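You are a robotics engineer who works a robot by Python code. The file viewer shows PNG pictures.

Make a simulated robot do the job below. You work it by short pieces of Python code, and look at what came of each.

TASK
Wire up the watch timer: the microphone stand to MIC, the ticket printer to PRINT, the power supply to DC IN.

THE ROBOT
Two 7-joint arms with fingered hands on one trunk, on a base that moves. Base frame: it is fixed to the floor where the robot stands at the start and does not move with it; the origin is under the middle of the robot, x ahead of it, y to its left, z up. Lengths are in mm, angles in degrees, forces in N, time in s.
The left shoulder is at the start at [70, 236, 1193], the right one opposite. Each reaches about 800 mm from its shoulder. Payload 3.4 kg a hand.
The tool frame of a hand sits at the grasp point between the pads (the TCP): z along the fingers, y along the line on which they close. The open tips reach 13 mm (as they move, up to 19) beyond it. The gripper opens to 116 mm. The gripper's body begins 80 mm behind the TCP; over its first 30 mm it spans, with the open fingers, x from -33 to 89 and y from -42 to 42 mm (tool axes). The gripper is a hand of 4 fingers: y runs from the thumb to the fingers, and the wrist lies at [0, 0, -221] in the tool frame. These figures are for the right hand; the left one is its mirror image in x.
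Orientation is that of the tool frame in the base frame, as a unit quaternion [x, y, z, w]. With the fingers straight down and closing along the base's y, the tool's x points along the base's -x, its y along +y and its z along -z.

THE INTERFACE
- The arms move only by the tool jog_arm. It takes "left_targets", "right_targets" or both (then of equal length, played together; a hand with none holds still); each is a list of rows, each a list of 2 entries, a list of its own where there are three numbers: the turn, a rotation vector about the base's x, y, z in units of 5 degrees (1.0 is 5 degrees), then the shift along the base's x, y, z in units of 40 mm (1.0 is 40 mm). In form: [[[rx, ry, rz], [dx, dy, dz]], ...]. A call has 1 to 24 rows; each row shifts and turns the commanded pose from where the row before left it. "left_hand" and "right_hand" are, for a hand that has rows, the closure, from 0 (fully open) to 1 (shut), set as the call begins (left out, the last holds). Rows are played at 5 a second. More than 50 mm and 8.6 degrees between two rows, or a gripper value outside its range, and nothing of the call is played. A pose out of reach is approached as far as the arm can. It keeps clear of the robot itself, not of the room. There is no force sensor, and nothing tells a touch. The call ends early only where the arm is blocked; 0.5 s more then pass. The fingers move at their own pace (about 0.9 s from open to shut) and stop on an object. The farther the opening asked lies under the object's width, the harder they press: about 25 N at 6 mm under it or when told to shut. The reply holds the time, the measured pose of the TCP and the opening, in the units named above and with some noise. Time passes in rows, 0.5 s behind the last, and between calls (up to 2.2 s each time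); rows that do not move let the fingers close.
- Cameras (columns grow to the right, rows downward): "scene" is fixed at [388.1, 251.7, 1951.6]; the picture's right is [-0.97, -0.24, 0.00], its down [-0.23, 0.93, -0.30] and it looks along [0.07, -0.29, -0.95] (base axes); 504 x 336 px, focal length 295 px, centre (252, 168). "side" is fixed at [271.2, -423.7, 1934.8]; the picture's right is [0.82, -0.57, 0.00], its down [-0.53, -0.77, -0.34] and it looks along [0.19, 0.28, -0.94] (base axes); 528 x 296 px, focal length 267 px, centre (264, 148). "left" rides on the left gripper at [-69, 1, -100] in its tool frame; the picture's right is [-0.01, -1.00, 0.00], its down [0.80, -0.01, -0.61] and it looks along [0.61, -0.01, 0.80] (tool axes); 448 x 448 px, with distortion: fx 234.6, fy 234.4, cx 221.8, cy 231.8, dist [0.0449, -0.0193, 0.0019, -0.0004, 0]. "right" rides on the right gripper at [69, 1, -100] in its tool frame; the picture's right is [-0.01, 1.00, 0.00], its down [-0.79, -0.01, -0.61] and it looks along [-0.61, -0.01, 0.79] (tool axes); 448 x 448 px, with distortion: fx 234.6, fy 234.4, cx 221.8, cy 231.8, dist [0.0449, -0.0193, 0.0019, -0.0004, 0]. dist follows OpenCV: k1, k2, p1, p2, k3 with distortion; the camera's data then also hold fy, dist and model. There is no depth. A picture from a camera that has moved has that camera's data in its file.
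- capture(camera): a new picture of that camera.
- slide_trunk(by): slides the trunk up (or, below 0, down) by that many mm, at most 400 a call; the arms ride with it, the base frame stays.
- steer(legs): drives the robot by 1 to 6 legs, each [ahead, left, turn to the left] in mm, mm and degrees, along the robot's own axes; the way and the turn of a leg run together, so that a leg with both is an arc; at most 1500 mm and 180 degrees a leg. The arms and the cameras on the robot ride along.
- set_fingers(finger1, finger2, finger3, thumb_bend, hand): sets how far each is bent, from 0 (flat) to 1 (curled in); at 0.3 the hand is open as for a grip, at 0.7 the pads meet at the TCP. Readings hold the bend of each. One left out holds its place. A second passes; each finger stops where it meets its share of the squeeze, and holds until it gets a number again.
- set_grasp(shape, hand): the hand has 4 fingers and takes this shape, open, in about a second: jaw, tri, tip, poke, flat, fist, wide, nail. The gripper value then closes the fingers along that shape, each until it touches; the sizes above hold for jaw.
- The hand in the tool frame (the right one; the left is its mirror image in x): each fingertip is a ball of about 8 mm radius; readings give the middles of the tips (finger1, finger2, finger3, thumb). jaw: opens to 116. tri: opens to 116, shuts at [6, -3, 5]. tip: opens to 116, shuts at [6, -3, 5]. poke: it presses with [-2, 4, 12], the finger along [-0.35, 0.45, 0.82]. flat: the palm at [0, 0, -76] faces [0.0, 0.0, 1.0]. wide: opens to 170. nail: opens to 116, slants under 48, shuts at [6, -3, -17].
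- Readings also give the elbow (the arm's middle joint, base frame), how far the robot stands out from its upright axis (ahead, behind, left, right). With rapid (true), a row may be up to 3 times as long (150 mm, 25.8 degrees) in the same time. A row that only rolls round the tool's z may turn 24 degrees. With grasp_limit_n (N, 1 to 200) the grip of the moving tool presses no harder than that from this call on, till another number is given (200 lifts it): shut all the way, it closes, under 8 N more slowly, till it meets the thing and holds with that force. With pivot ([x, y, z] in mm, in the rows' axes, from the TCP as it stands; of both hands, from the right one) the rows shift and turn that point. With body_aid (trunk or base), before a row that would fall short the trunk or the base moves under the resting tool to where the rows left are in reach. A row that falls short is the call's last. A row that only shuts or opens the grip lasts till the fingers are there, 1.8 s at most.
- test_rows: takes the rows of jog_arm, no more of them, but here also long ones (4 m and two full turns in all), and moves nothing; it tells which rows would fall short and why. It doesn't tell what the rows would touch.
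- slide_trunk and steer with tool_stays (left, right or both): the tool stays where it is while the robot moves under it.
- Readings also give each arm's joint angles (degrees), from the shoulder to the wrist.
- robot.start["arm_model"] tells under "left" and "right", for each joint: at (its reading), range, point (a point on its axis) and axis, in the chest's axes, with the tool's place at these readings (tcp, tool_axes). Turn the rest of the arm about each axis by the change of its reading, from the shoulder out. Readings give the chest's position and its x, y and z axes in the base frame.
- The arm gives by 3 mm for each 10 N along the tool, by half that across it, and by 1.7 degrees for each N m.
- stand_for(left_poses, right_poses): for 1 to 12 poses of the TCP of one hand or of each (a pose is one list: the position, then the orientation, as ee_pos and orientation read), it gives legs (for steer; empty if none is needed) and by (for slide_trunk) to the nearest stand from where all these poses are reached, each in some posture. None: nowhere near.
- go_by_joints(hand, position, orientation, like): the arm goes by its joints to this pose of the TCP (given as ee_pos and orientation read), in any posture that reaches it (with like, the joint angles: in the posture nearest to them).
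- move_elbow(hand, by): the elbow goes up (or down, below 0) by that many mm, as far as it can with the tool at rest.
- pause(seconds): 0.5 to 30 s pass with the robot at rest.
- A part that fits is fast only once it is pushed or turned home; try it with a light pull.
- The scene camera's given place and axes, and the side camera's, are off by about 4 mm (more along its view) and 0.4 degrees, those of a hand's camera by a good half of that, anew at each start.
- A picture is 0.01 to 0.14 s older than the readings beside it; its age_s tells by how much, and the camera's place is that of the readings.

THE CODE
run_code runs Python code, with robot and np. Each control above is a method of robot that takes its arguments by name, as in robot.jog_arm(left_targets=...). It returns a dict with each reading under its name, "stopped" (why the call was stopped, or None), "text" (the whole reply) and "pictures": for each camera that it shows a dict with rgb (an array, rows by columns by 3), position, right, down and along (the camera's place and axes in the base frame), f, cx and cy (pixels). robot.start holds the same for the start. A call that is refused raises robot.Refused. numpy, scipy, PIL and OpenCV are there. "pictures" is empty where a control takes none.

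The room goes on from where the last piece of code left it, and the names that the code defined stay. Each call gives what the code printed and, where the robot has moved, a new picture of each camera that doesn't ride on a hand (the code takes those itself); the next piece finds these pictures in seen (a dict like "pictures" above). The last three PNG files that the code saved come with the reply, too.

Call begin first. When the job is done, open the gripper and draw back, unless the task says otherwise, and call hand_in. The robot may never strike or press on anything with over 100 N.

Request:
begin()

```text
The code runs in /workdir/runs/start0.
time_s: 0.0
left_ee_pos: [491.4, -47.6, 1170.2]
left_orientation: [0.0, 1.0, 0.001, 0.0]
left_finger_gap: 115.7
left_shape: jaw
left_bend: [0.3, 0.3, 0.3, 0.3]
left_fingertips: [[-18.2, 65.6, 5.5], [18.3, 65.9, 4.6], [19.1, -65.8, 4.5], [-18.8, -66.2, 4.8]]
left_joint angles: [109.2, -4.3, -78.5, 52.3, -80.3, 109.3, -29.9]
left_elbow: [322.2, 187.5, 1289.4]
right_ee_pos: [270.6, -390.3, 1154.5]
right_orientation: [-0.002, 1.0, 0.001, -0.002]
right_finger_gap: 116.1
right_shape: jaw
right_bend: [0.3, 0.3, 0.3, 0.3]
right_fingertips: [[18.3, 66.6, 4.8], [-18.6, 66.3, 5.5], [-18.8, -65.6, 4.8], [18.6, -65.5, 4.6]]
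right_joint angles: [45.4, 127.6, -20.8, 127.1, -51.2, 96.6, 107.8]
right_elbow: [-25.7, -458.3, 1322.7]
trunk travel left (down, up): [-700.0, 240.0]
robot x, y, heading: [-2.2, 1.7, 0.1]
stands out: [588.0, 263.0, 291.0, 535.0]
chest position: [2.2, -1.8, 1192.9]
chest axes: [[1.0, 0.0, -0.0019], [0.0, 1.0, 0.0016], [0.0019, -0.0016, 1.0]]
at 0 s; pictures: scene, side
```

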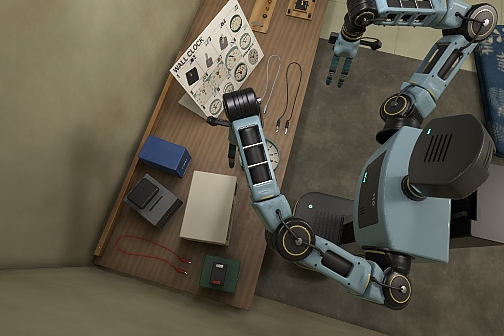

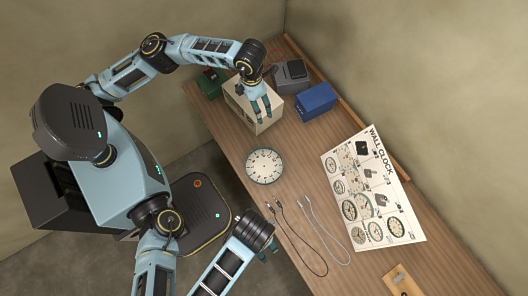

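```python
from PIL import Image
import cv2
def save(p,name,s=1):
    im=Image.fromarray(p['rgb'] if isinstance(p,dict) else p)
    if s!=1: im=im.resize((int(im.width*s),int(im.height*s)),Image.LANCZOS)
    im.save(name)
print(robot.start.keys())
print(robot.start['arm_model'])
for k,p in robot.start['pictures'].items():
    print(k,{a:b for a,b in p.items() if a!='rgb'})
save(robot.start['pictures']['scene'],'scene.png',3)
save(robot.start['pictures']['side'],'side.png',3)
r=robot.capture(camera='left')
print(r['text'])
save(r['pictures']['left'],'left.png',2)
print({a:b for a,b in r['pictures']['left'].items() if a!='rgb'})
```

```text
dict_keys(['stopped', 'text', 'time_s', 'left_ee_pos', 'left_orientation', 'left_finger_gap', 'left_shape', 'left_bend', 'left_fingertips', 'left_joint angles', 'left_elbow', 'right_ee_pos', 'right_orientation', 'right_finger_gap', 'right_shape', 'right_bend', 'right_fingertips', 'right_joint angles', 'right_elbow', 'trunk travel left (down, up)', 'robot x, y, heading', 'stands out', 'chest position', 'chest axes', 'pictures', 'arm_model'])
{'left': {'at': [109.24, -4.28, -78.47, 52.27, -80.33, 109.3, -29.85], 'range': [[-66.0, 170.0], [-23.0, 147.0], [-147.0, 147.0], [2.0, 144.0], [-164.0, 164.0], [-115.0, 115.0], [-172.0, 172.0]], 'point': [[67.7, 171.1, -0.1], [67.7, 238.0, -0.2], [144.9, 232.0, 27.0], [321.1, 189.8, 95.0], [390.4, 125.8, 132.0], [487.1, -43.0, 200.8], [487.3, -43.1, 145.8]], 'axis': [[0.0, -1.0, 0.0016], [-0.3313, 0.0015, 0.9435], [-0.9409, 0.0741, -0.3305], [0.3106, -0.2009, -0.9291], [-0.4688, 0.8179, -0.3336], [0.8673, 0.4977, 0.0014], [-0.0028, 0.0021, 1.0]], 'slides': [False, False, False, False, False, False, False], 'tcp': [487.8, -43.4, -20.6], 'tool_axes': [[-1.0, 0.0, -0.0028], [0.0, 1.0, -0.0021], [0.0028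, -0.0021, -1.0]]}, 'right': {'at': [45.4, 127.57, -20.81, 127.05, -51.18, 96.59, 107.8], 'range': [[-66.0, 170.0], [-23.0, 147.0], [-147.0, 147.0], [2.0, 144.0], [-164.0, 164.0], [-115.0, 115.0], [-172.0, 172.0]], 'point': [[67.7, -167.2, 0.5], [67.7, -234.1, 0.6], [32.0, -299.1, 35.8], [-26.7, -456.9, 131.3], [69.9, -449.2, 160.5], [265.0, -386.2, 184.6], [265.1, -386.4, 129.6]], 'axis': [[0.0, -1.0, 0.0016], [-0.7008, -0.0012, -0.7134], [-0.435, -0.7919, 0.4286], [-0.2796, 0.5712, 0.7717], [0.9452, 0.3049, 0.1168], [-0.3066, 0.9518, -0.0032], [0.003, -0.0024, -1.0]], 'slides': [False, False, False, False, False, False, False], 'tcp': [265.6, -386.8, -36.8], 'tool_axes': [[-1.0, -0.0009, -0.0029], [-0.0009, 1.0, -0.0024], [0.003, -0.0024, -1.0]]}}
scene {'position': array([ 388.1,  251.7, 1951.6]), 'right': array([-0.9715, -0.2369,  0.    ]), 'down': array([-0.226 ,  0.9265, -0.3008]), 'along': array([ 0.0713, -0.2923, -0.9537]), 'f': 295.3, 'cx': 252.0, 'cy': 168.0, 'age_s': 0.105}
right {'position': array([ 201.8, -389.5, 1254. ]), 'right': array([0.0082, 1.    , 0.0014]), 'down': array([ 0.7958, -0.0073,  0.6055]), 'along': array([ 0.6055, -0.0039, -0.7959]), 'f': 234.6, 'cx': 221.8, 'cy': 231.8, 'fy': 234.4, 'dist': array([ 0.0449, -0.0193,  0.0019, -0.0004,  0.    ]), 'model': 'radial', 'age_s': 0.076}
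left {'position': array([ 561.3,  -45.5, 1270.7]), 'right': array([ 0.0075, -1.    , -0.0017]), 'down': array([-0.7936, -0.007 ,  0.6083]), 'along': array([-0.6083, -0.0033, -0.7936]), 'f': 234.6, 'cx': 221.8, 'cy': 231.8, 'fy': 234.4, 'dist': array([ 0.0449, -0.0193,  0.0019, -0.0004,  0.    ]), 'model': 'radial', 'age_s': 0.08}
side {'position': array([ 271.2, -423.7, 1934.8]), 'right': array([ 0.8232, -0.5677,  0.    ]), 'down': array([-0.5333, -0.7734, -0.3426]), 'along': array([ 0.1945,  0.2821, -0.9395]), 'f': 267.0, 'cx': 264.0, 'cy': 148.0, 'age_s': 0.083}
taken
{'position': array([ 561.3,  -45.5, 1270.7]), 'right': array([ 0.0075, -1.    , -0.0017]), 'down': array([-0.7936, -0.007 ,  0.6083]), 'along': array([-0.6083, -0.0033, -0.7936]), 'f': 234.6, 'cx': 221.8, 'cy': 231.8, 'fy': 234.4, 'dist': array([ 0.0449, -0.0193,  0.0019, -0.0004,  0.    ]), 'model': 'radial', 'age_s': 0.08}
at 0 s; pictures: scene.png, side.png, left.png
```

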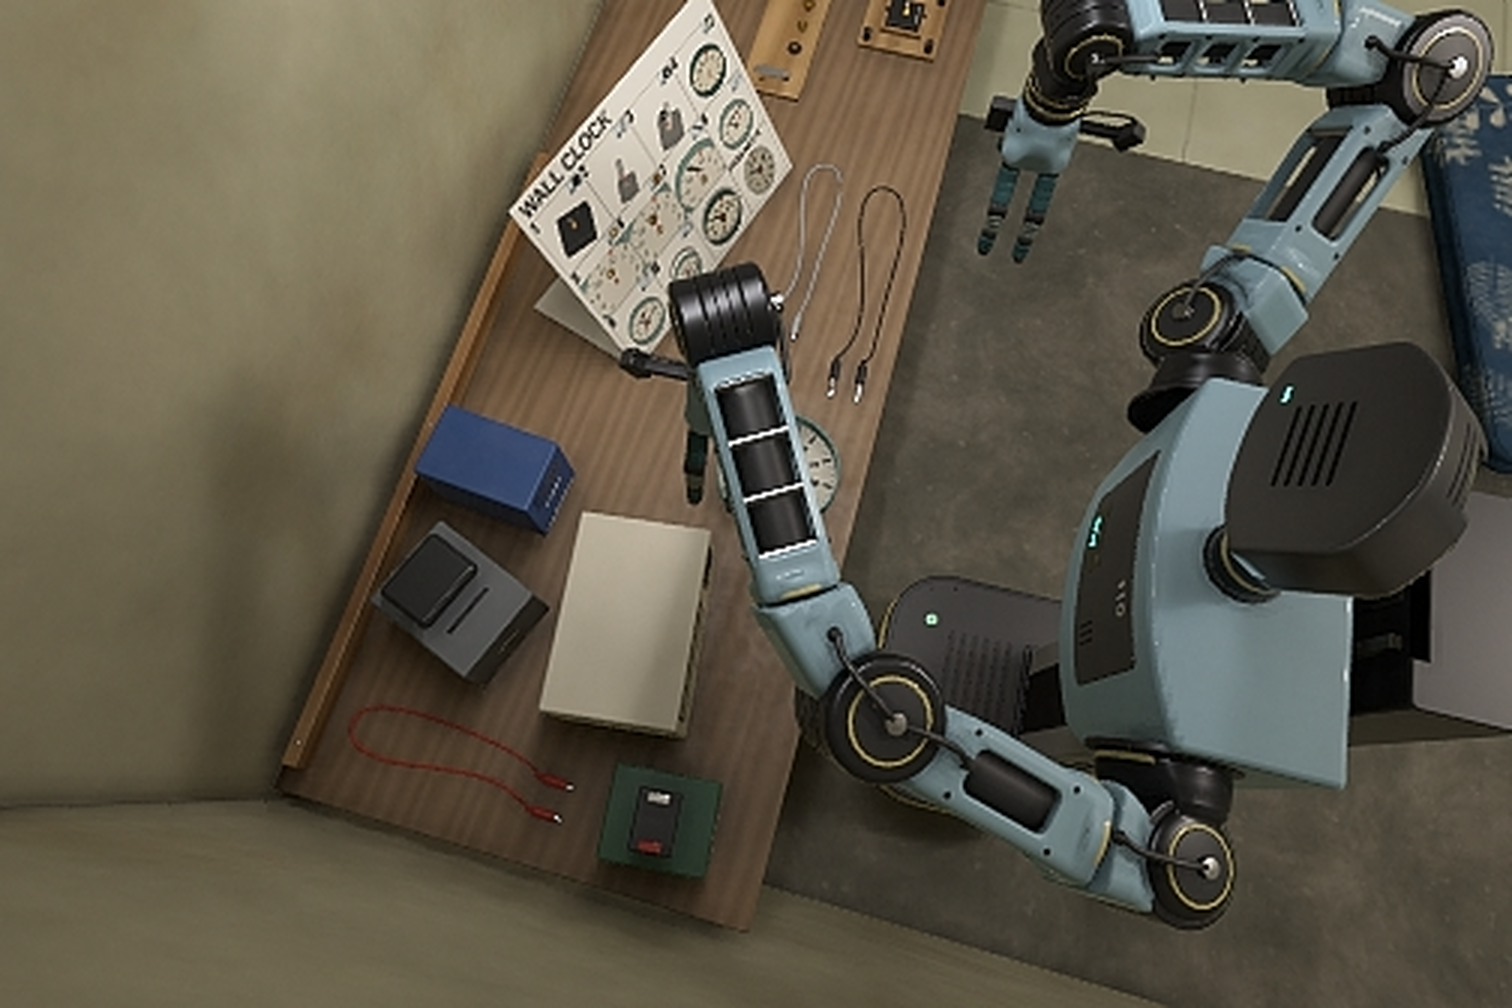

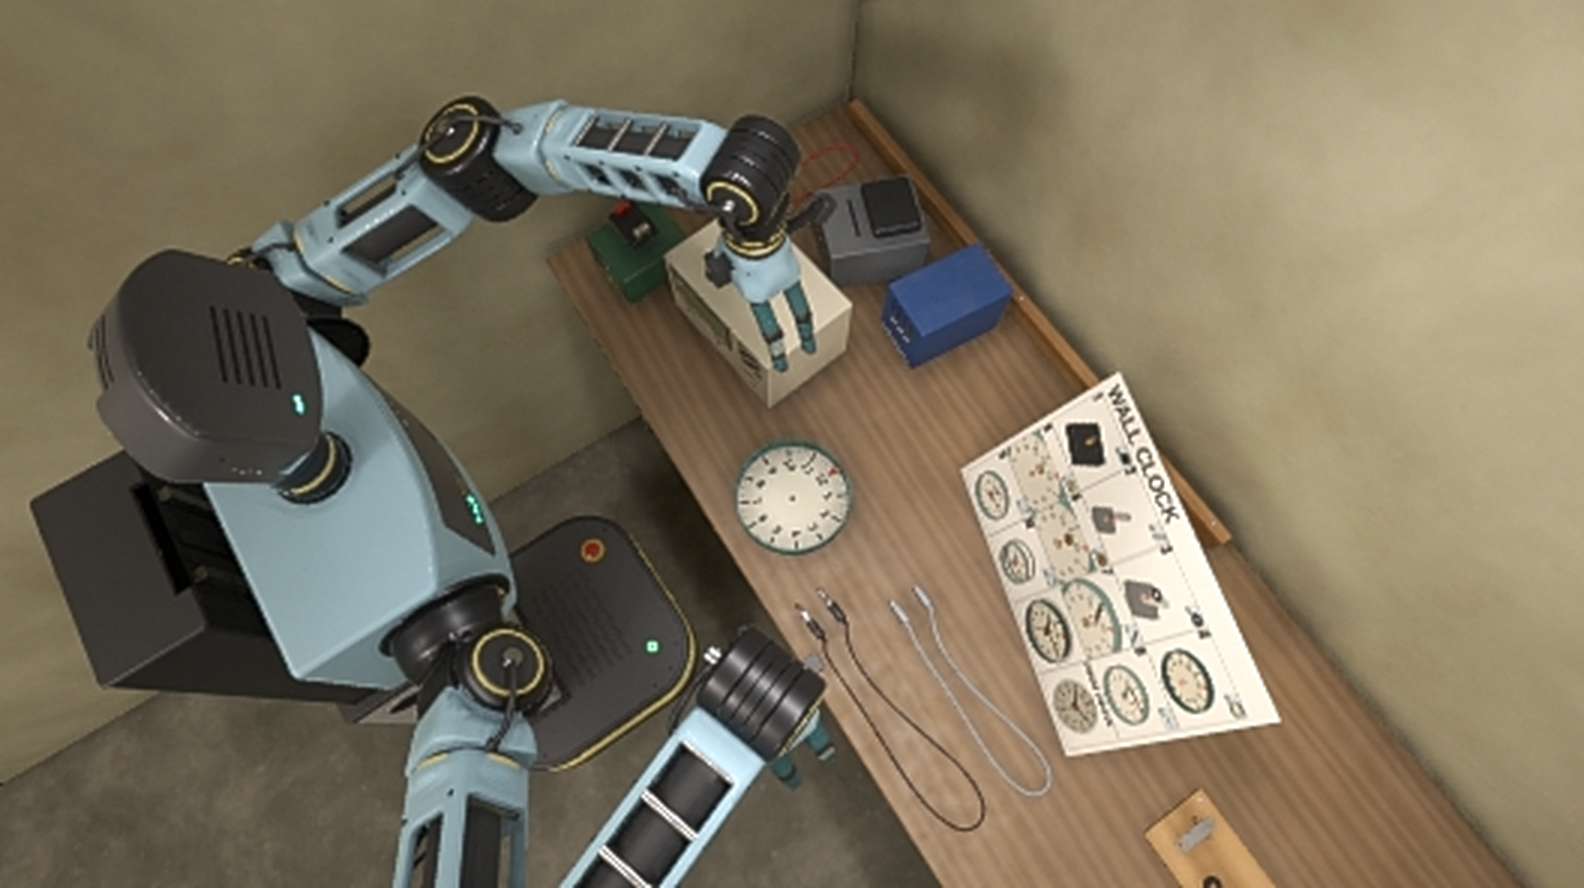

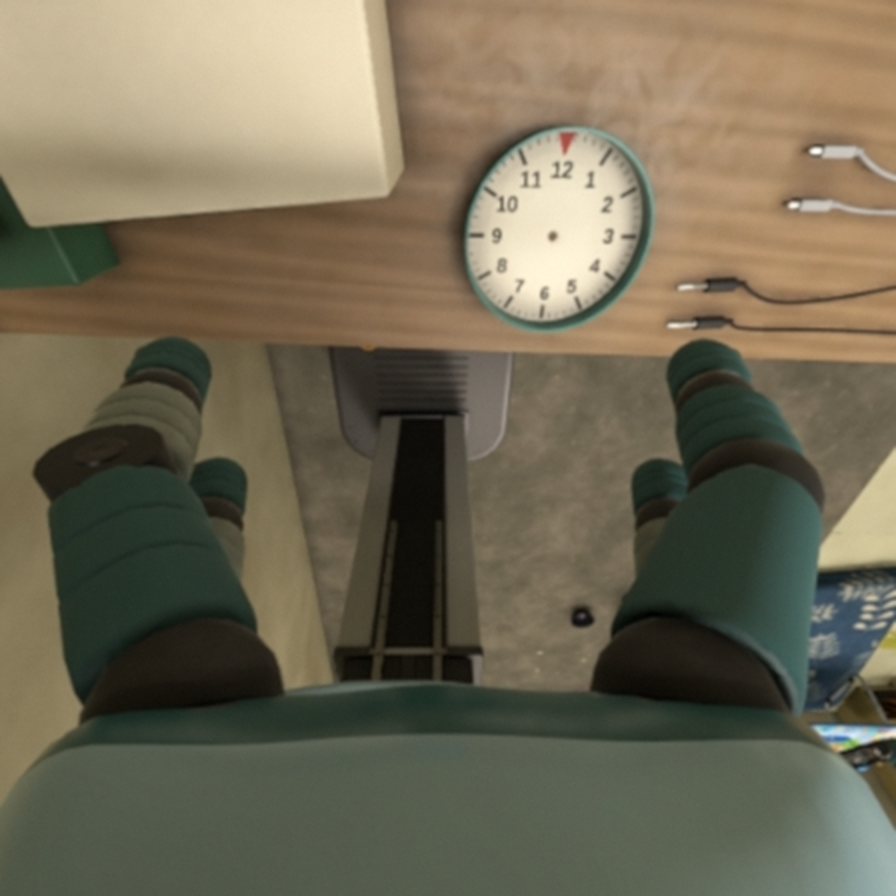

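```python
from scipy.spatial.transform import Rotation as Rot
np.set_printoptions(precision=1,suppress=True,linewidth=150)
def ray(p,u,v):
    if 'dist' in p:
        K=np.array([[p['f'],0,p['cx']],[0,p['fy'],p['cy']],[0,0,1]])
        x,y=cv2.undistortPoints(np.array([[[u,v]]],float),K,np.array(p['dist']))[0,0]
    else:
        x,y=(u-p['cx'])/p['f'],(v-p['cy'])/p['f']
    d=x*np.array(p['right'])+y*np.array(p['down'])+np.array(p['along'])
    return np.array(p['position'],float),d/np.linalg.norm(d)
def onz(p,u,v,z):
    o,d=ray(p,u,v); return o+d*(z-o[2])/d[2]
def tri(obs):
    A=np.zeros((3,3));b=np.zeros(3)
    rs=[ray(*o) for o in obs]
    for o,d in rs:
        M=np.eye(3)-np.outer(d,d);A+=M;b+=M@o
    X=np.linalg.solve(A,b)
    return X,np.array([np.linalg.norm(np.cross(X-o,d)) for o,d in rs])
def proj(p,X):
    X=np.atleast_2d(np.array(X,float))-p['position']
    c=np.stack([X@p['right'],X@p['down'],X@p['along']],1)
    x,y=c[:,0]/c[:,2],c[:,1]/c[:,2]
    if 'dist' in p:
        k1,k2,p1,p2,k3=p['dist'];r2=x*x+y*y
        f=1+k1*r2+k2*r2*r2
        x,y=x*f+2*p1*x*y+p2*(r2+2*x*x),y*f+p1*(r2+2*y*y)+2*p2*x*y
    return np.stack([x*p['f']+p['cx'],y*p.get('fy',p['f'])+p['cy']],1)
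S0=robot.start['pictures']['scene'];D0=robot.start['pictures']['side'];L0=r['pictures']['left']
def t3(a,b): return tri([(S0,a[0]/3,a[1]/3),(D0,b[0]/3,b[1]/3)])
print('black tip1',t3((830,400),(820,590)))
print('black tip2',t3((857,402),(798,605)))
print('table corner',t3((748,932),(548,258)))
print('timer top',t3((583,513),(851,302)),t3((711,530),(769,370)),t3((684,733),(666,254)))
print('psu top',t3((452,406),(1010,287)),t3((416,467),(978,243)),t3((556,444),(915,333)),t3((528,511),(886,286)))
print('clock',tri([(L0,553/2,236/2),(D0,793/3,498/3)]))
print('tip',tri([(L0,678/2,287/2),(D0,820/3,590/3),(S0,830/3,400/3)]))
r=robot.capture(camera='right');save(r['pictures']['right'],'right.png',2)
```

```text
black tip1 (array([ 412.6, -283.9,  784.5]), array([3.4, 3.4]))
black tip2 (array([ 374. , -284.9,  795.2]), array([2.9, 2.9]))
table corner (array([359.1, 416.9, 796.2]), array([1.6, 1.6]))
timer top (array([663. ,   1.9, 944. ]), array([2.4, 2.4])) (array([511. , -16.1, 935.1]), array([2.5, 2.5])) (array([484.9, 217.5, 944.5]), array([7.3, 7.3]))
psu top (array([872.7, -99.9, 923.4]), array([4.3, 4.3])) (array([889. , -12.9, 916.4]), array([1.8, 1.8])) (array([722.9, -80.5, 921.1]), array([2.8, 2.8])) (array([735.8,   8. , 911.9]), array([0.2, 0.2]))
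clock (array([ 461.4, -149.3,  784.4]), array([0.6, 0.6]))
tip (array([ 412.9, -283.7,  781.5]), array([1.3, 3.4, 3.7]))
at 0 s; pictures: right.png
```

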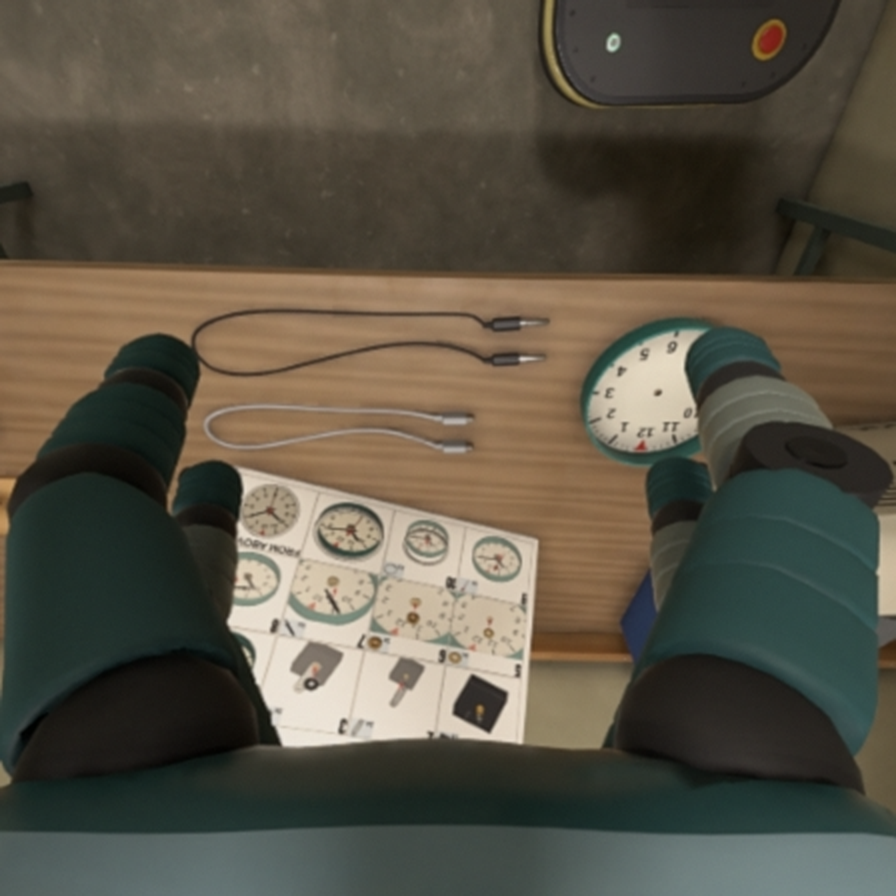

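```python
R0=r['pictures']['right']
def ortho(p,z,xr=(250,1050),yr=(-800,550),res=1.0,grid=100):
    xs=np.arange(xr[1],xr[0],-res);ys=np.arange(yr[1],yr[0],-res)
    Y,X=np.meshgrid(ys,xs)
    P=np.stack([X.ravel(),Y.ravel(),np.full(X.size,z)],1)
    uv=proj(p,P).astype(np.float32)
    im=cv2.remap(p['rgb'],uv[:,0].reshape(X.shape),uv[:,1].reshape(X.shape),cv2.INTER_CUBIC)
    im=im.copy()
    if grid:
        for x in range(int(np.ceil(xr[0]/grid))*grid,int(xr[1]),grid):
            v=int((xr[1]-x)/res);cv2.line(im,(0,v),(12,v),(255,255,0),1);cv2.putText(im,str(x),(14,v+4),0,0.4,(255,255,0),1)
            for y in range(int(np.ceil(yr[0]/grid))*grid,int(yr[1]),grid):
                u=int((yr[1]-y)/res);cv2.drawMarker(im,(u,v),(0,255,255),0,5,1)
        for y in range(int(np.ceil(yr[0]/grid))*grid,int(yr[1]),grid):
            u=int((yr[1]-y)/res);cv2.putText(im,str(y),(u-12,12),0,0.4,(255,255,0),1)
    return im
save(ortho(S0,780),'o1.png');save(ortho(D0,780),'o2.png')
```

```text
at 0 s; pictures: o1.png, o2.png
```

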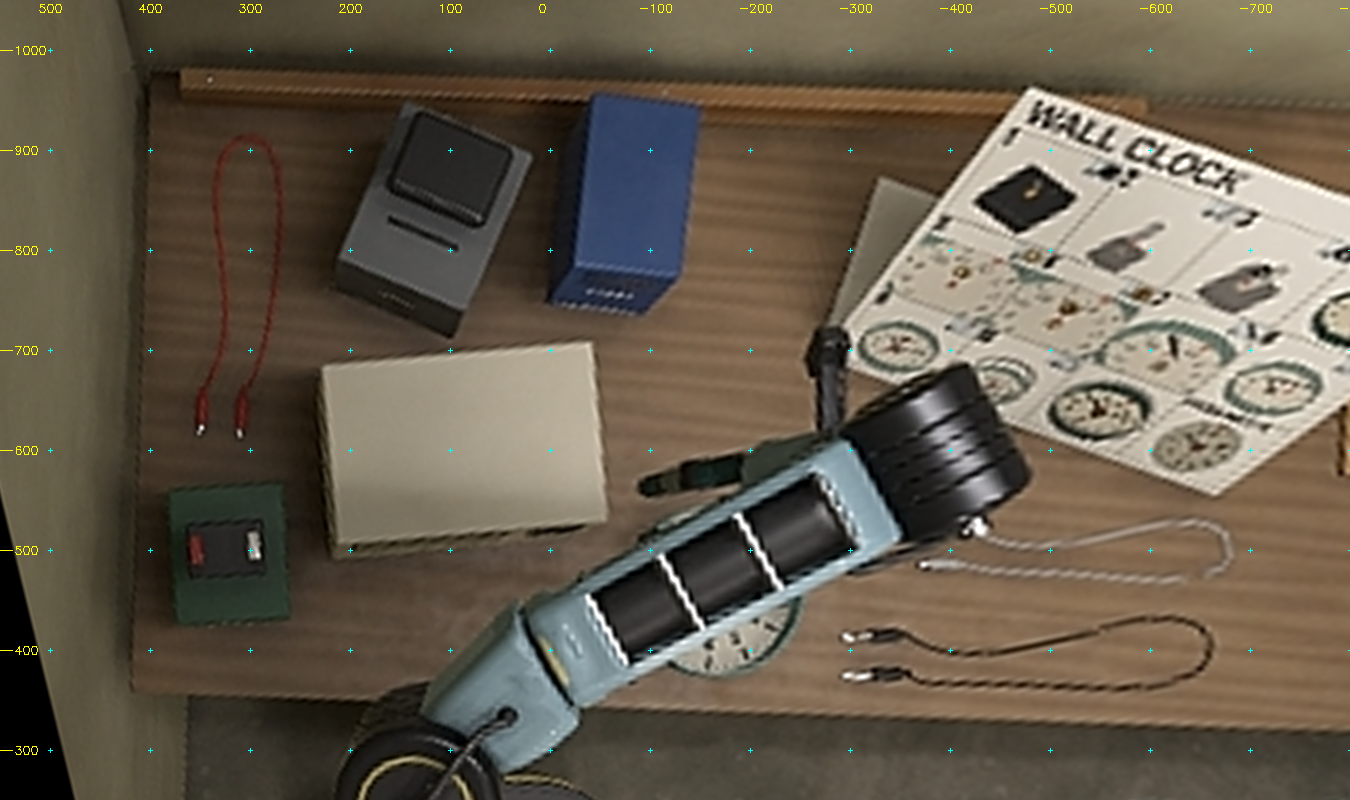

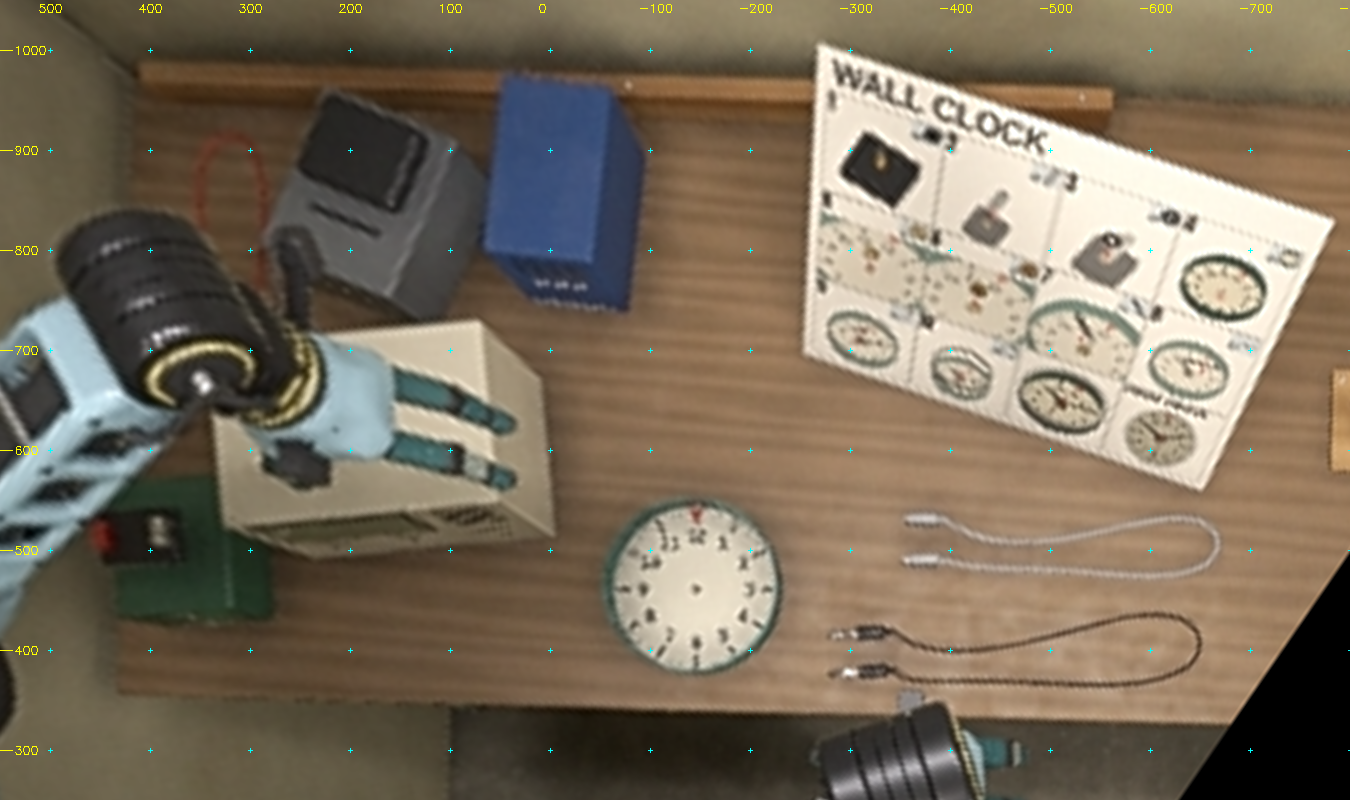

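```python
ST={'last':robot.start}
def upd(r):
    if 'left_ee_pos' in r: ST['last']=r
    return r
def pose(h):
    r=ST['last'];return np.array(r[h+'_ee_pos'],float),Rot.from_quat(r[h+'_orientation'])
def mkrows(p0,R0,wps,step=40,astep=7.5,nmin=1):
    rows=[]
    for p1,R1 in wps:
        p1=p0 if p1 is None else np.array(p1,float); R1=R0 if R1 is None else R1
        rv=np.degrees((R1*R0.inv()).as_rotvec());d=p1-p0
        n=int(max(nmin,np.ceil(np.linalg.norm(d)/step),np.ceil(np.linalg.norm(rv)/astep)))
        rows+=[[list(map(float,rv/n/5)),list(map(float,d/n/40))] for _ in range(n)]
        p0,R0=p1,R1
    return rows
def show(r,h):
    print(h,'t',r['time_s'],'pos',r[h+'_ee_pos'],'q',r[h+'_orientation'],'gap',r[h+'_finger_gap'],'J',r[h+'_joint angles'],'elb',r[h+'_elbow'],'stopped:',r['stopped'])
def move(h,p=None,R=None,step=40,astep=7.5,grip=None,wps=None,quiet=False,**kw):
    p0,R0=pose(h)
    rows=mkrows(p0,R0,wps or [(p,R)],step,astep)
    for i in range(0,len(rows),24):
        a={h+'_targets':rows[i:i+24]}
        if grip is not None:a[h+'_hand']=grip
        r=upd(robot.jog_arm(**a,**kw))
        if r['stopped']: print(r['text']);break
    if not quiet: show(r,h)
    return r
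def test(h,p=None,R=None,wps=None):
    p0,R0=pose(h)
    rows=mkrows(p0,R0,wps or [(p,R)],1e4,170)
    r=robot.test_rows(**{h+'_targets':rows});print(r['text']);return r
def frame(z,x):
    z=np.array(z,float);z/=np.linalg.norm(z);x=np.array(x,float);x-=z*(x@z);x/=np.linalg.norm(x)
    return Rot.from_matrix(np.stack([x,np.cross(z,x),z],1))
DOWN=Rot.from_quat([0,1,0,0])
def Rz(a):return Rot.from_euler('z',a,degrees=True)
def Ry(a):return Rot.from_euler('y',a,degrees=True)
def Rx(a):return Rot.from_euler('x',a,degrees=True)
PICS={}
def cap(c,name=None,s=2,rot=0):
    r=robot.capture(camera=c);p=r['pictures'][c]
    if name:
        PICS[name]=p;save(np.rot90(p['rgb'],rot).copy(),name+'.png',s)
    return p
Rt=Rz(20)*Ry(-25)*DOWN
print(Rt.as_matrix())
test('right',[340,-30,980],Rt)
```

```text
[[-0.9 -0.3  0.4]
 [-0.3  0.9  0.1]
 [-0.4  0.  -0.9]]
right hand would fall short: row 1 (row 1: joint 4 at its end (1 is at the shoulder); short by 281.0 mm and 22.0 degrees; another posture of the arm reaches the last pose; with body_aid the robot looks for a place from which the rows are in reach)
right fingertips at the last pose, as now bent (base frame): [[302.0, 28.0, 968.0], [334.0, 40.0, 984.0], [379.0, -85.0, 984.0], [346.0, -96.0, 968.0]]
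at 0 s; pictures: scene, side
```

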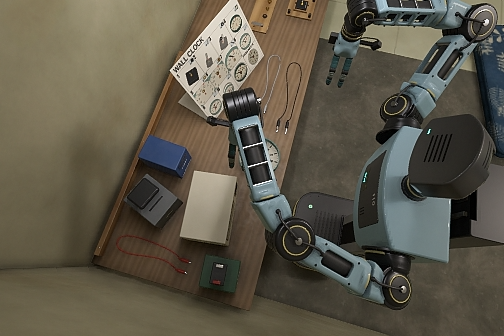

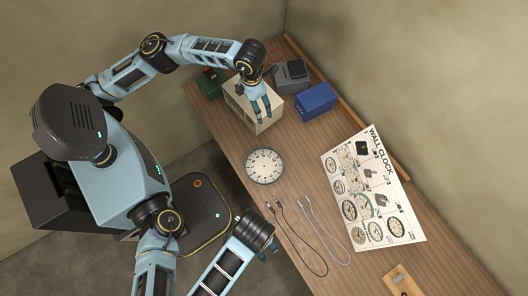

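```python
from scipy.optimize import least_squares
AM=robot.start['arm_model']
def chest(r=None):
    r=r or ST['last'];return np.array(r['chest position'],float),np.array(r['chest axes'],float).T
def rodr(a,t):
    K=np.array([[0,-a[2],a[1]],[a[2],0,-a[0]],[-a[1],a[0],0]]);return np.eye(3)+np.sin(t)*K+(1-np.cos(t))*K@K
def fk(h,q,ch=None):
    m=AM[h];c,C=ch or chest()
    R=np.eye(3);t=np.zeros(3);pts=[]
    for i in range(7):
        a=np.array(m['axis'][i]);a=a/np.linalg.norm(a);p=np.array(m['point'][i])
        pts.append(c+C@(R@p+t))
        Ri=rodr(a,np.radians(q[i]-m['at'][i]))
        t=t+R@(p-Ri@p);R=R@Ri
    return c+C@(R@np.array(m['tcp'])+t),C@R@np.array(m['tool_axes']).T,np.array(pts)
for h in ['left','right']:
    p,R,pts=fk(h,robot.start[h+'_joint angles']);print(p,R.round(3),pts)
def ik(h,p,R,q0,ch=None,w=0.02,margin=3):
    rg=np.array(AM[h]['range']);Rm=R.as_matrix()
    def f(q):
        a,B,_=fk(h,q,ch)
        return np.r_[a-p,Rot.from_matrix(B@Rm.T).as_rotvec()*300,w*(q-q0)]
    s=least_squares(f,np.clip(q0,rg[:,0]+margin+.1,rg[:,1]-margin-.1),bounds=(rg[:,0]+margin,rg[:,1]-margin),max_nfev=60)
    return s.x,np.linalg.norm(s.fun[:6])
def iks(h,p,R,n=12,ch=None):
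    rg=np.array(AM[h]['range']);out=[];rng=np.random.default_rng(0)
    for i in range(n):
        q0=np.array(ST['last'][h+'_joint angles']) if i==0 else rng.uniform(rg[:,0],rg[:,1])*0.7+0.3*rg.mean(1)
        q,e=ik(h,np.array(p,float),R,q0,ch)
        if e<2: out.append(q);print(q,'elbow',fk(h,q,ch)[2][3])
    return out
_=iks('right',[340,-30,980],Rt)
```

```text
[ 489.7  -45.3 1170.8] [[-1.  0. -0.]
 [ 0.  1.  0.]
 [ 0.  0. -1.]] [[  69.9  169.3 1192.9]
 [  69.9  236.2 1193. ]
 [ 147.2  230.1 1219.9]
 [ 323.5  187.8 1287.4]
 [ 392.9  123.6 1324.1]
 [ 489.6  -45.4 1392.2]
 [ 489.7  -45.4 1337.2]]
[ 267.5 -388.5 1154.9] [[-1. -0.  0.]
 [-0.  1. -0.]
 [-0. -0. -1.]] [[  69.9 -169.  1193. ]
 [  69.9 -235.9 1193. ]
 [  34.2 -300.9 1228.2]
 [ -24.3 -458.8 1323.6]
 [  72.3 -451.1 1352.6]
 [ 267.5 -388.1 1376.3]
 [ 267.4 -388.2 1321.3]]
[ 150.9    6.1 -132.4  140.1   83.3  -32.1   16.9] elbow [ 220.2 -243.9 1423.2]
[  52.3   26.3  -65.5  140.1 -135.9  112.   160. ] elbow [ 280.3 -333.7 1045.4]
[  52.3   26.3  -65.5  140.1 -135.9  112.   160. ] elbow [ 280.3 -333.7 1045.4]
[ 130.2   21.3 -121.2  140.1 -103.9   55.  -169. ] elbow [ 281.  -312.5 1351.8]
[ 130.2   21.3 -121.2  140.1 -103.9   54.9 -169. ] elbow [ 280.8 -312.4 1352. ]
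[  52.3   26.3  -65.5  140.2   44.  -112.   -20. ] elbow [ 280.2 -333.8 1045.2]
[  52.3   26.3  -65.5  140.2   44.  -112.   -20. ] elbow [ 280.2 -333.8 1045.3]
at 0 s; pictures: none, as the robot has not moved
```

```python
print(onz(L0,583/2,617/2,10), onz(L0,820/2,575/2,300), onz(L0,270/2,350/2,0),onz(L0,335/2,690/2,0))
save(ortho(S0,0,(-1300,700),(-1500,900),2.0,200),'o1.png');save(ortho(L0,0,(-1300,700),(-1500,900),2.0,200),'o2.png');save(ortho(D0,0,(-1300,700),(-1500,900),2.0,200),'o3.png')
```

```text
[-1261.4  -679.3    10. ] [ -604.9 -1218.2   300. ] [ -6.6 449.    0. ] [-1931.8   514.1     0. ]
at 0 s; pictures: o1.png, o2.png, o3.png
```

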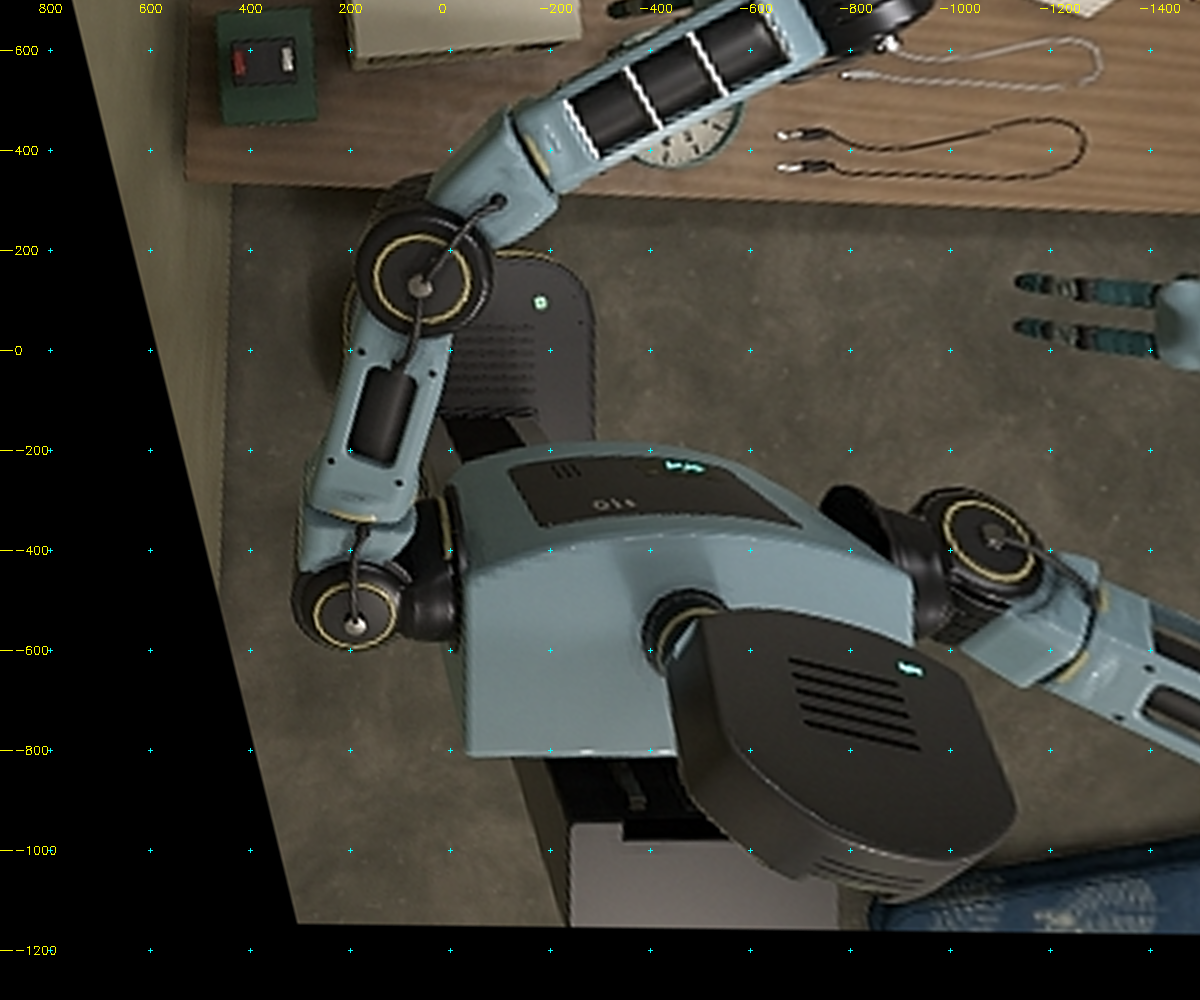

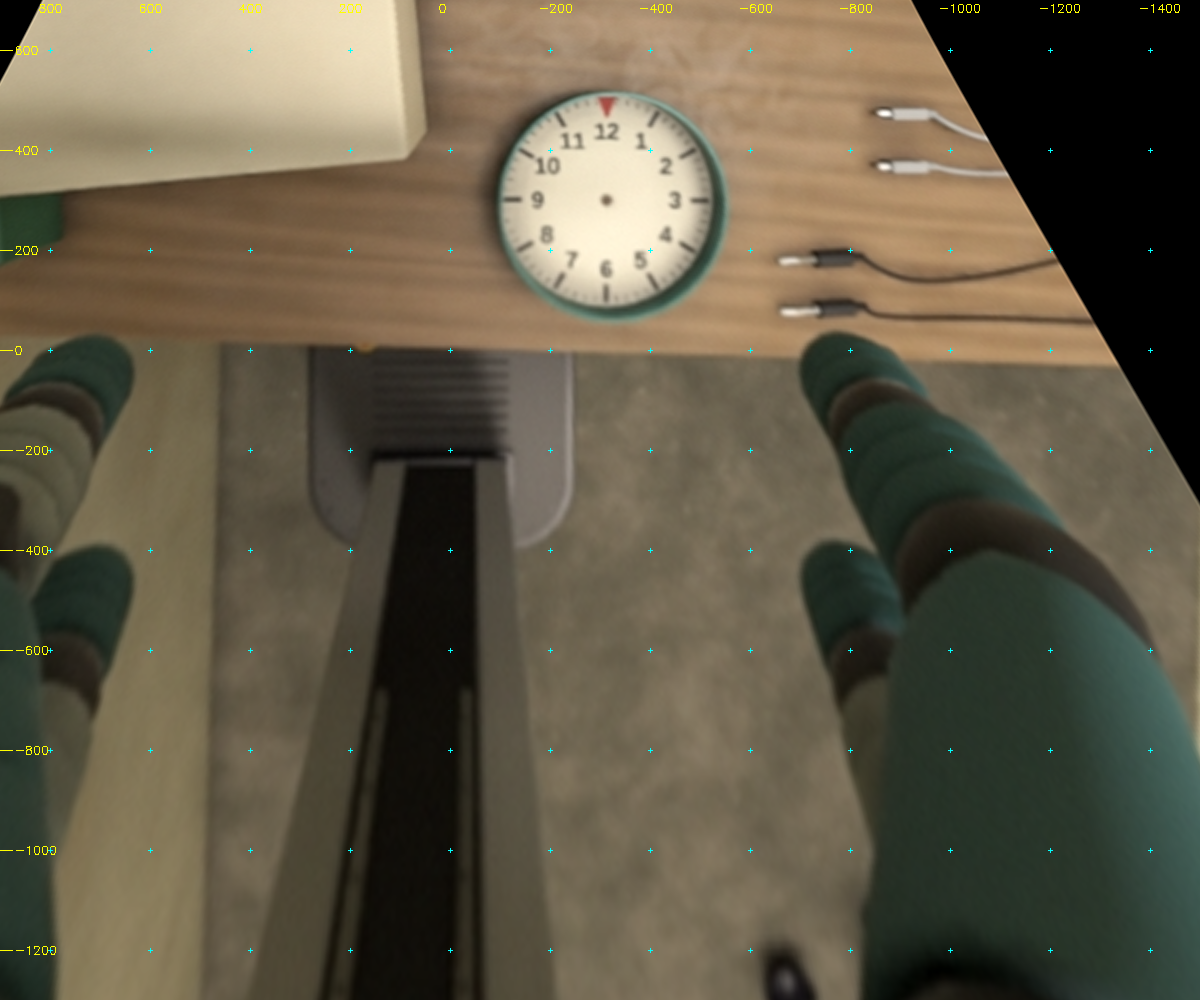

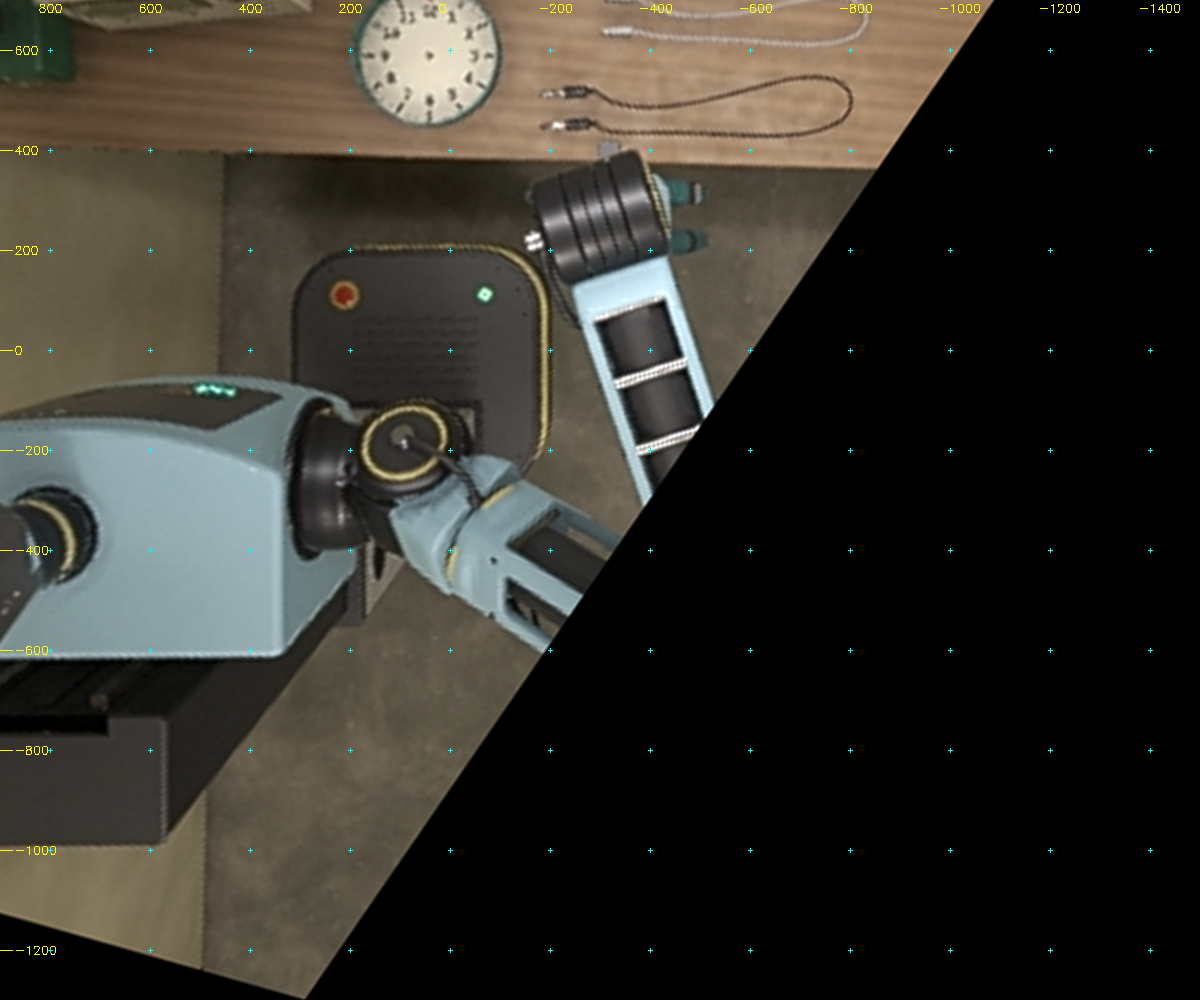

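```python
test('left',[700,60,1080],Ry(-15)*DOWN)
r=move('left',[690,60,1090],Ry(-15)*DOWN)
cap('left','a1')
```

```text
left hand would fall short: row 1 (row 1: the arm is stretched; short by 77.0 mm and 5.0 degrees; no clear posture reaches the last pose from here; it does with the base 100.0 mm ahead and 0.0 to the left; it does with the tool turned by [0.0, -30.0, 0.0] degrees about the base axes; with body_aid the robot looks for a place from which the rows are in reach)
left fingertips at the last pose, as now bent (base frame): [[719.0, 128.0, 1081.0], [682.0, 128.0, 1071.0], [682.0, -4.0, 1071.0], [719.0, -4.0, 1081.0]]
left t 1.8 pos [641.1, 33.9, 1109.3] q [0.0, 0.995, -0.002, 0.096] gap 115.7 J [104.6, -16.2, -93.9, 7.6, -84.5, 92.5, -66.1] elb [319.0, 131.0, 1257.6] stopped: None
at 2 s; pictures: scene, side, a1.png
```

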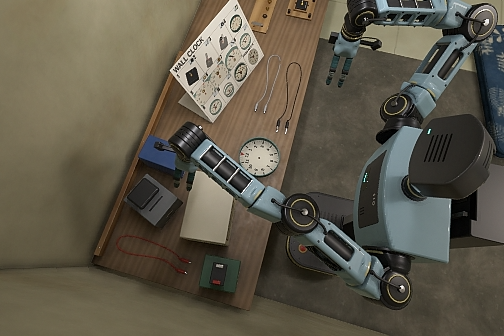

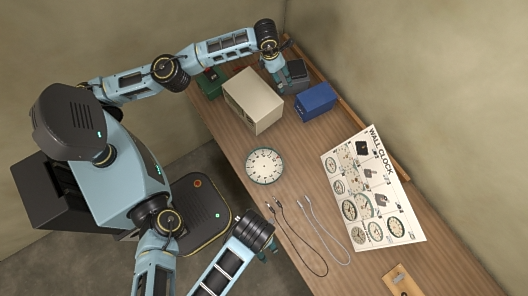

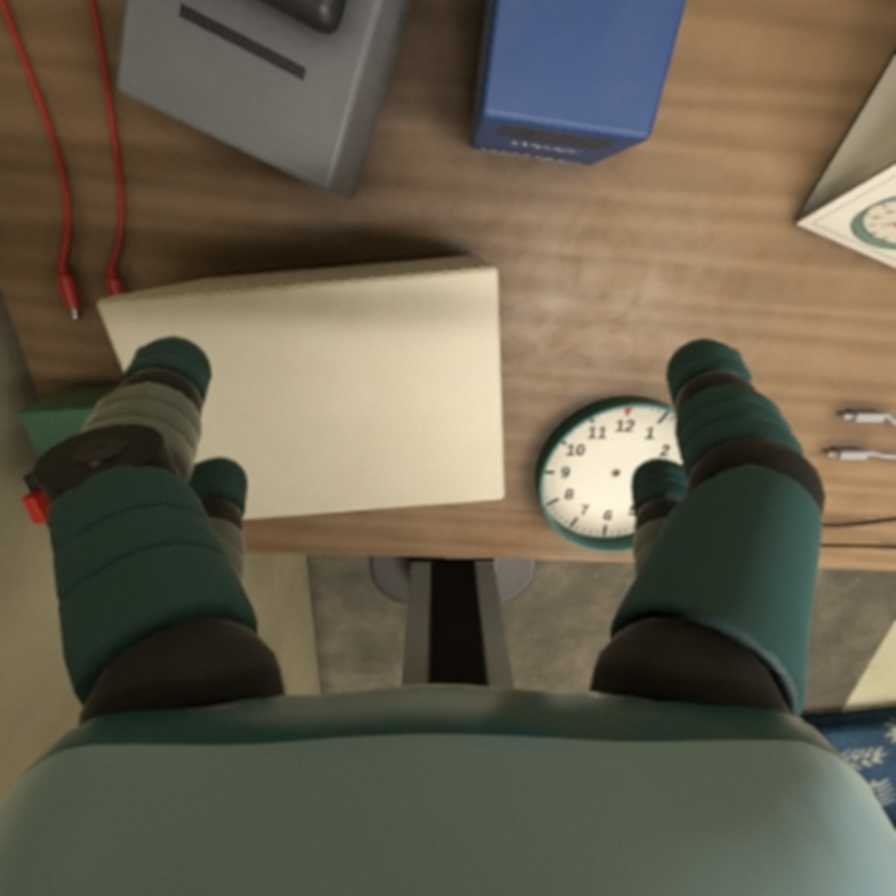

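```python
r=move('left',[600,60,1130],Ry(-20)*DOWN)
r=upd(robot.steer(legs=[[-250,0,0]]));print(r['text'])
test('left',[340,100,950],Ry(-90)*DOWN)
```

```text
left t 3.2 pos [600.7, 58.2, 1130.6] q [0.001, 0.984, 0.001, 0.176] gap 115.7 J [106.0, 16.5, -87.1, 70.1, -94.5, 90.3, -36.6] elb [329.8, 286.4, 1271.1] stopped: None
time_s: 5.4
left_ee_pos: [353.2, 59.6, 1131.6]
left_orientation: [-0.001, 0.984, 0.002, 0.176]
left_finger_gap: 115.7
left_shape: jaw
left_bend: [0.3, 0.3, 0.3, 0.3]
left_fingertips: [[-18.2, 65.6, 5.5], [18.3, 65.9, 4.6], [19.1, -65.8, 4.5], [-18.8, -66.2, 4.8]]
left_joint angles: [106.1, 16.6, -87.0, 70.3, -94.5, 90.4, -36.5]
left_elbow: [83.6, 289.5, 1273.1]
right_ee_pos: [25.8, -390.3, 1154.8]
right_orientation: [-0.003, 1.0, 0.001, -0.001]
right_finger_gap: 116.1
right_shape: jaw
right_bend: [0.3, 0.3, 0.3, 0.3]
right_fingertips: [[18.3, 66.6, 4.8], [-18.6, 66.3, 5.5], [-18.8, -65.6, 4.8], [18.6, -65.5, 4.6]]
right_joint angles: [45.7, 127.5, -21.3, 127.1, -51.3, 96.6, 107.7]
right_elbow: [-267.8, -459.6, 1324.3]
trunk travel left (down, up): [-701.0, 239.0]
robot x, y, heading: [-244.7, 3.0, 0.2]
stands out: [647.0, 263.0, 352.0, 534.0]
chest position: [-243.1, -1.5, 1195.1]
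chest axes: [[1.0, 0.003, -0.0008], [-0.003, 1.0, 0.0011], [0.0008, -0.0011, 1.0]]
left hand would fall short: row 1 (row 1: joint 3, 5 at its end (1 is at the shoulder); short by 40.0 mm and 15.0 degrees; another posture of the arm reaches the last pose; with body_aid the robot looks for a place from which the rows are in reach)
left fingertips at the last pose, as now bent (base frame): [[346.0, 168.0, 969.0], [346.0, 168.0, 931.0], [346.0, 36.0, 932.0], [346.0, 36.0, 970.0]]
at 5 s; pictures: scene, side
```

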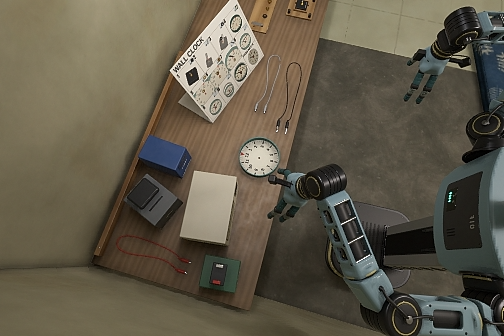

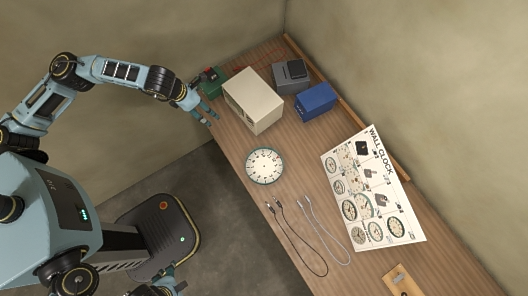

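```python
_=iks('left',[340,100,950],Ry(-90)*DOWN)
test('left',[340,90,960],Ry(-70)*DOWN)
test('left',[400,90,1000],Ry(-90)*DOWN)
```

```text
[ 50.   34.7 -89.8 102.4 137.8  72.8  14.7] elbow [   8.3  369.4 1040.3]
[ -8.1 -20.  -10.5 102.4 -57.4  -8.9 125.8] elbow [-183.7  138.2  938.5]
[  43.6   34.4  -82.5  102.4  -45.3  -69.4 -169. ] elbow [  -6.8  368.1 1022.8]
[  52.3   34.7  -92.5  102.4  -41.   -73.9 -164. ] elbow [  13.7  369.3 1046.9]
[  47.7   34.7  -87.2  102.4  -43.3  -71.6 -166.7] elbow [   2.9  369.2 1033.9]
[ -8.1 -20.  -10.5 102.4 122.5   8.9 -54.1] elbow [-183.6  138.2  938.5]
[  9.7  17.5 -41.4 102.4 -62.2 -43.7 168.8] elbow [-110.   301.2  936.1]
every row is in reach
left fingertips at the last pose, as now bent (base frame): [[352.0, 158.0, 977.0], [339.0, 158.0, 941.0], [339.0, 26.0, 941.0], [352.0, 26.0, 977.0]]
left hand would fall short: row 1 (row 1: joint 3, 5 at its end (1 is at the shoulder); short by 23.0 mm and 11.0 degrees; another posture of the arm reaches the last pose; with body_aid the robot looks for a place from which the rows are in reach)
left fingertips at the last pose, as now bent (base frame): [[406.0, 158.0, 1019.0], [406.0, 158.0, 981.0], [406.0, 26.0, 982.0], [406.0, 26.0, 1020.0]]
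at 5 s; pictures: scene, side
```

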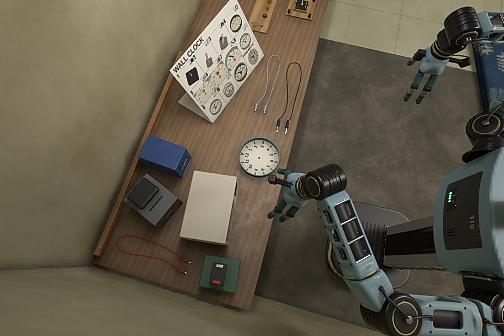

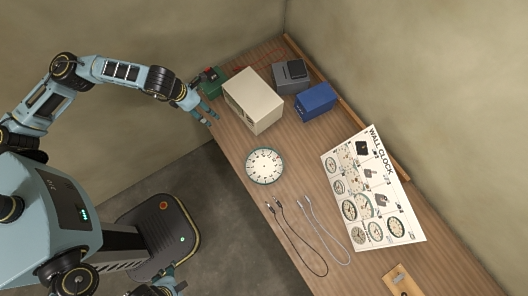

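```python
r=upd(robot.steer(legs=[[0,-130,0]]));print(r['robot x, y, heading'])
t=test('left',[340,60,930],Ry(-80)*DOWN)
print(t.keys())
```

```text
[-243.2, -130.8, 0.1]
left hand would fall short: row 1 (row 1: joint 5 at its end (1 is at the shoulder); short by 64.0 mm and 17.0 degrees; another posture of the arm reaches the last pose; with body_aid the robot looks for a place from which the rows are in reach)
left fingertips at the last pose, as now bent (base frame): [[347.0, 125.0, 949.0], [340.0, 125.0, 912.0], [340.0, -7.0, 912.0], [347.0, -7.0, 949.0]]
dict_keys(['stopped', 'text', 'left hand would fall short', 'left fingertips at the last pose, as now bent (base frame)', 'pictures'])
at 8 s; pictures: scene, side
```

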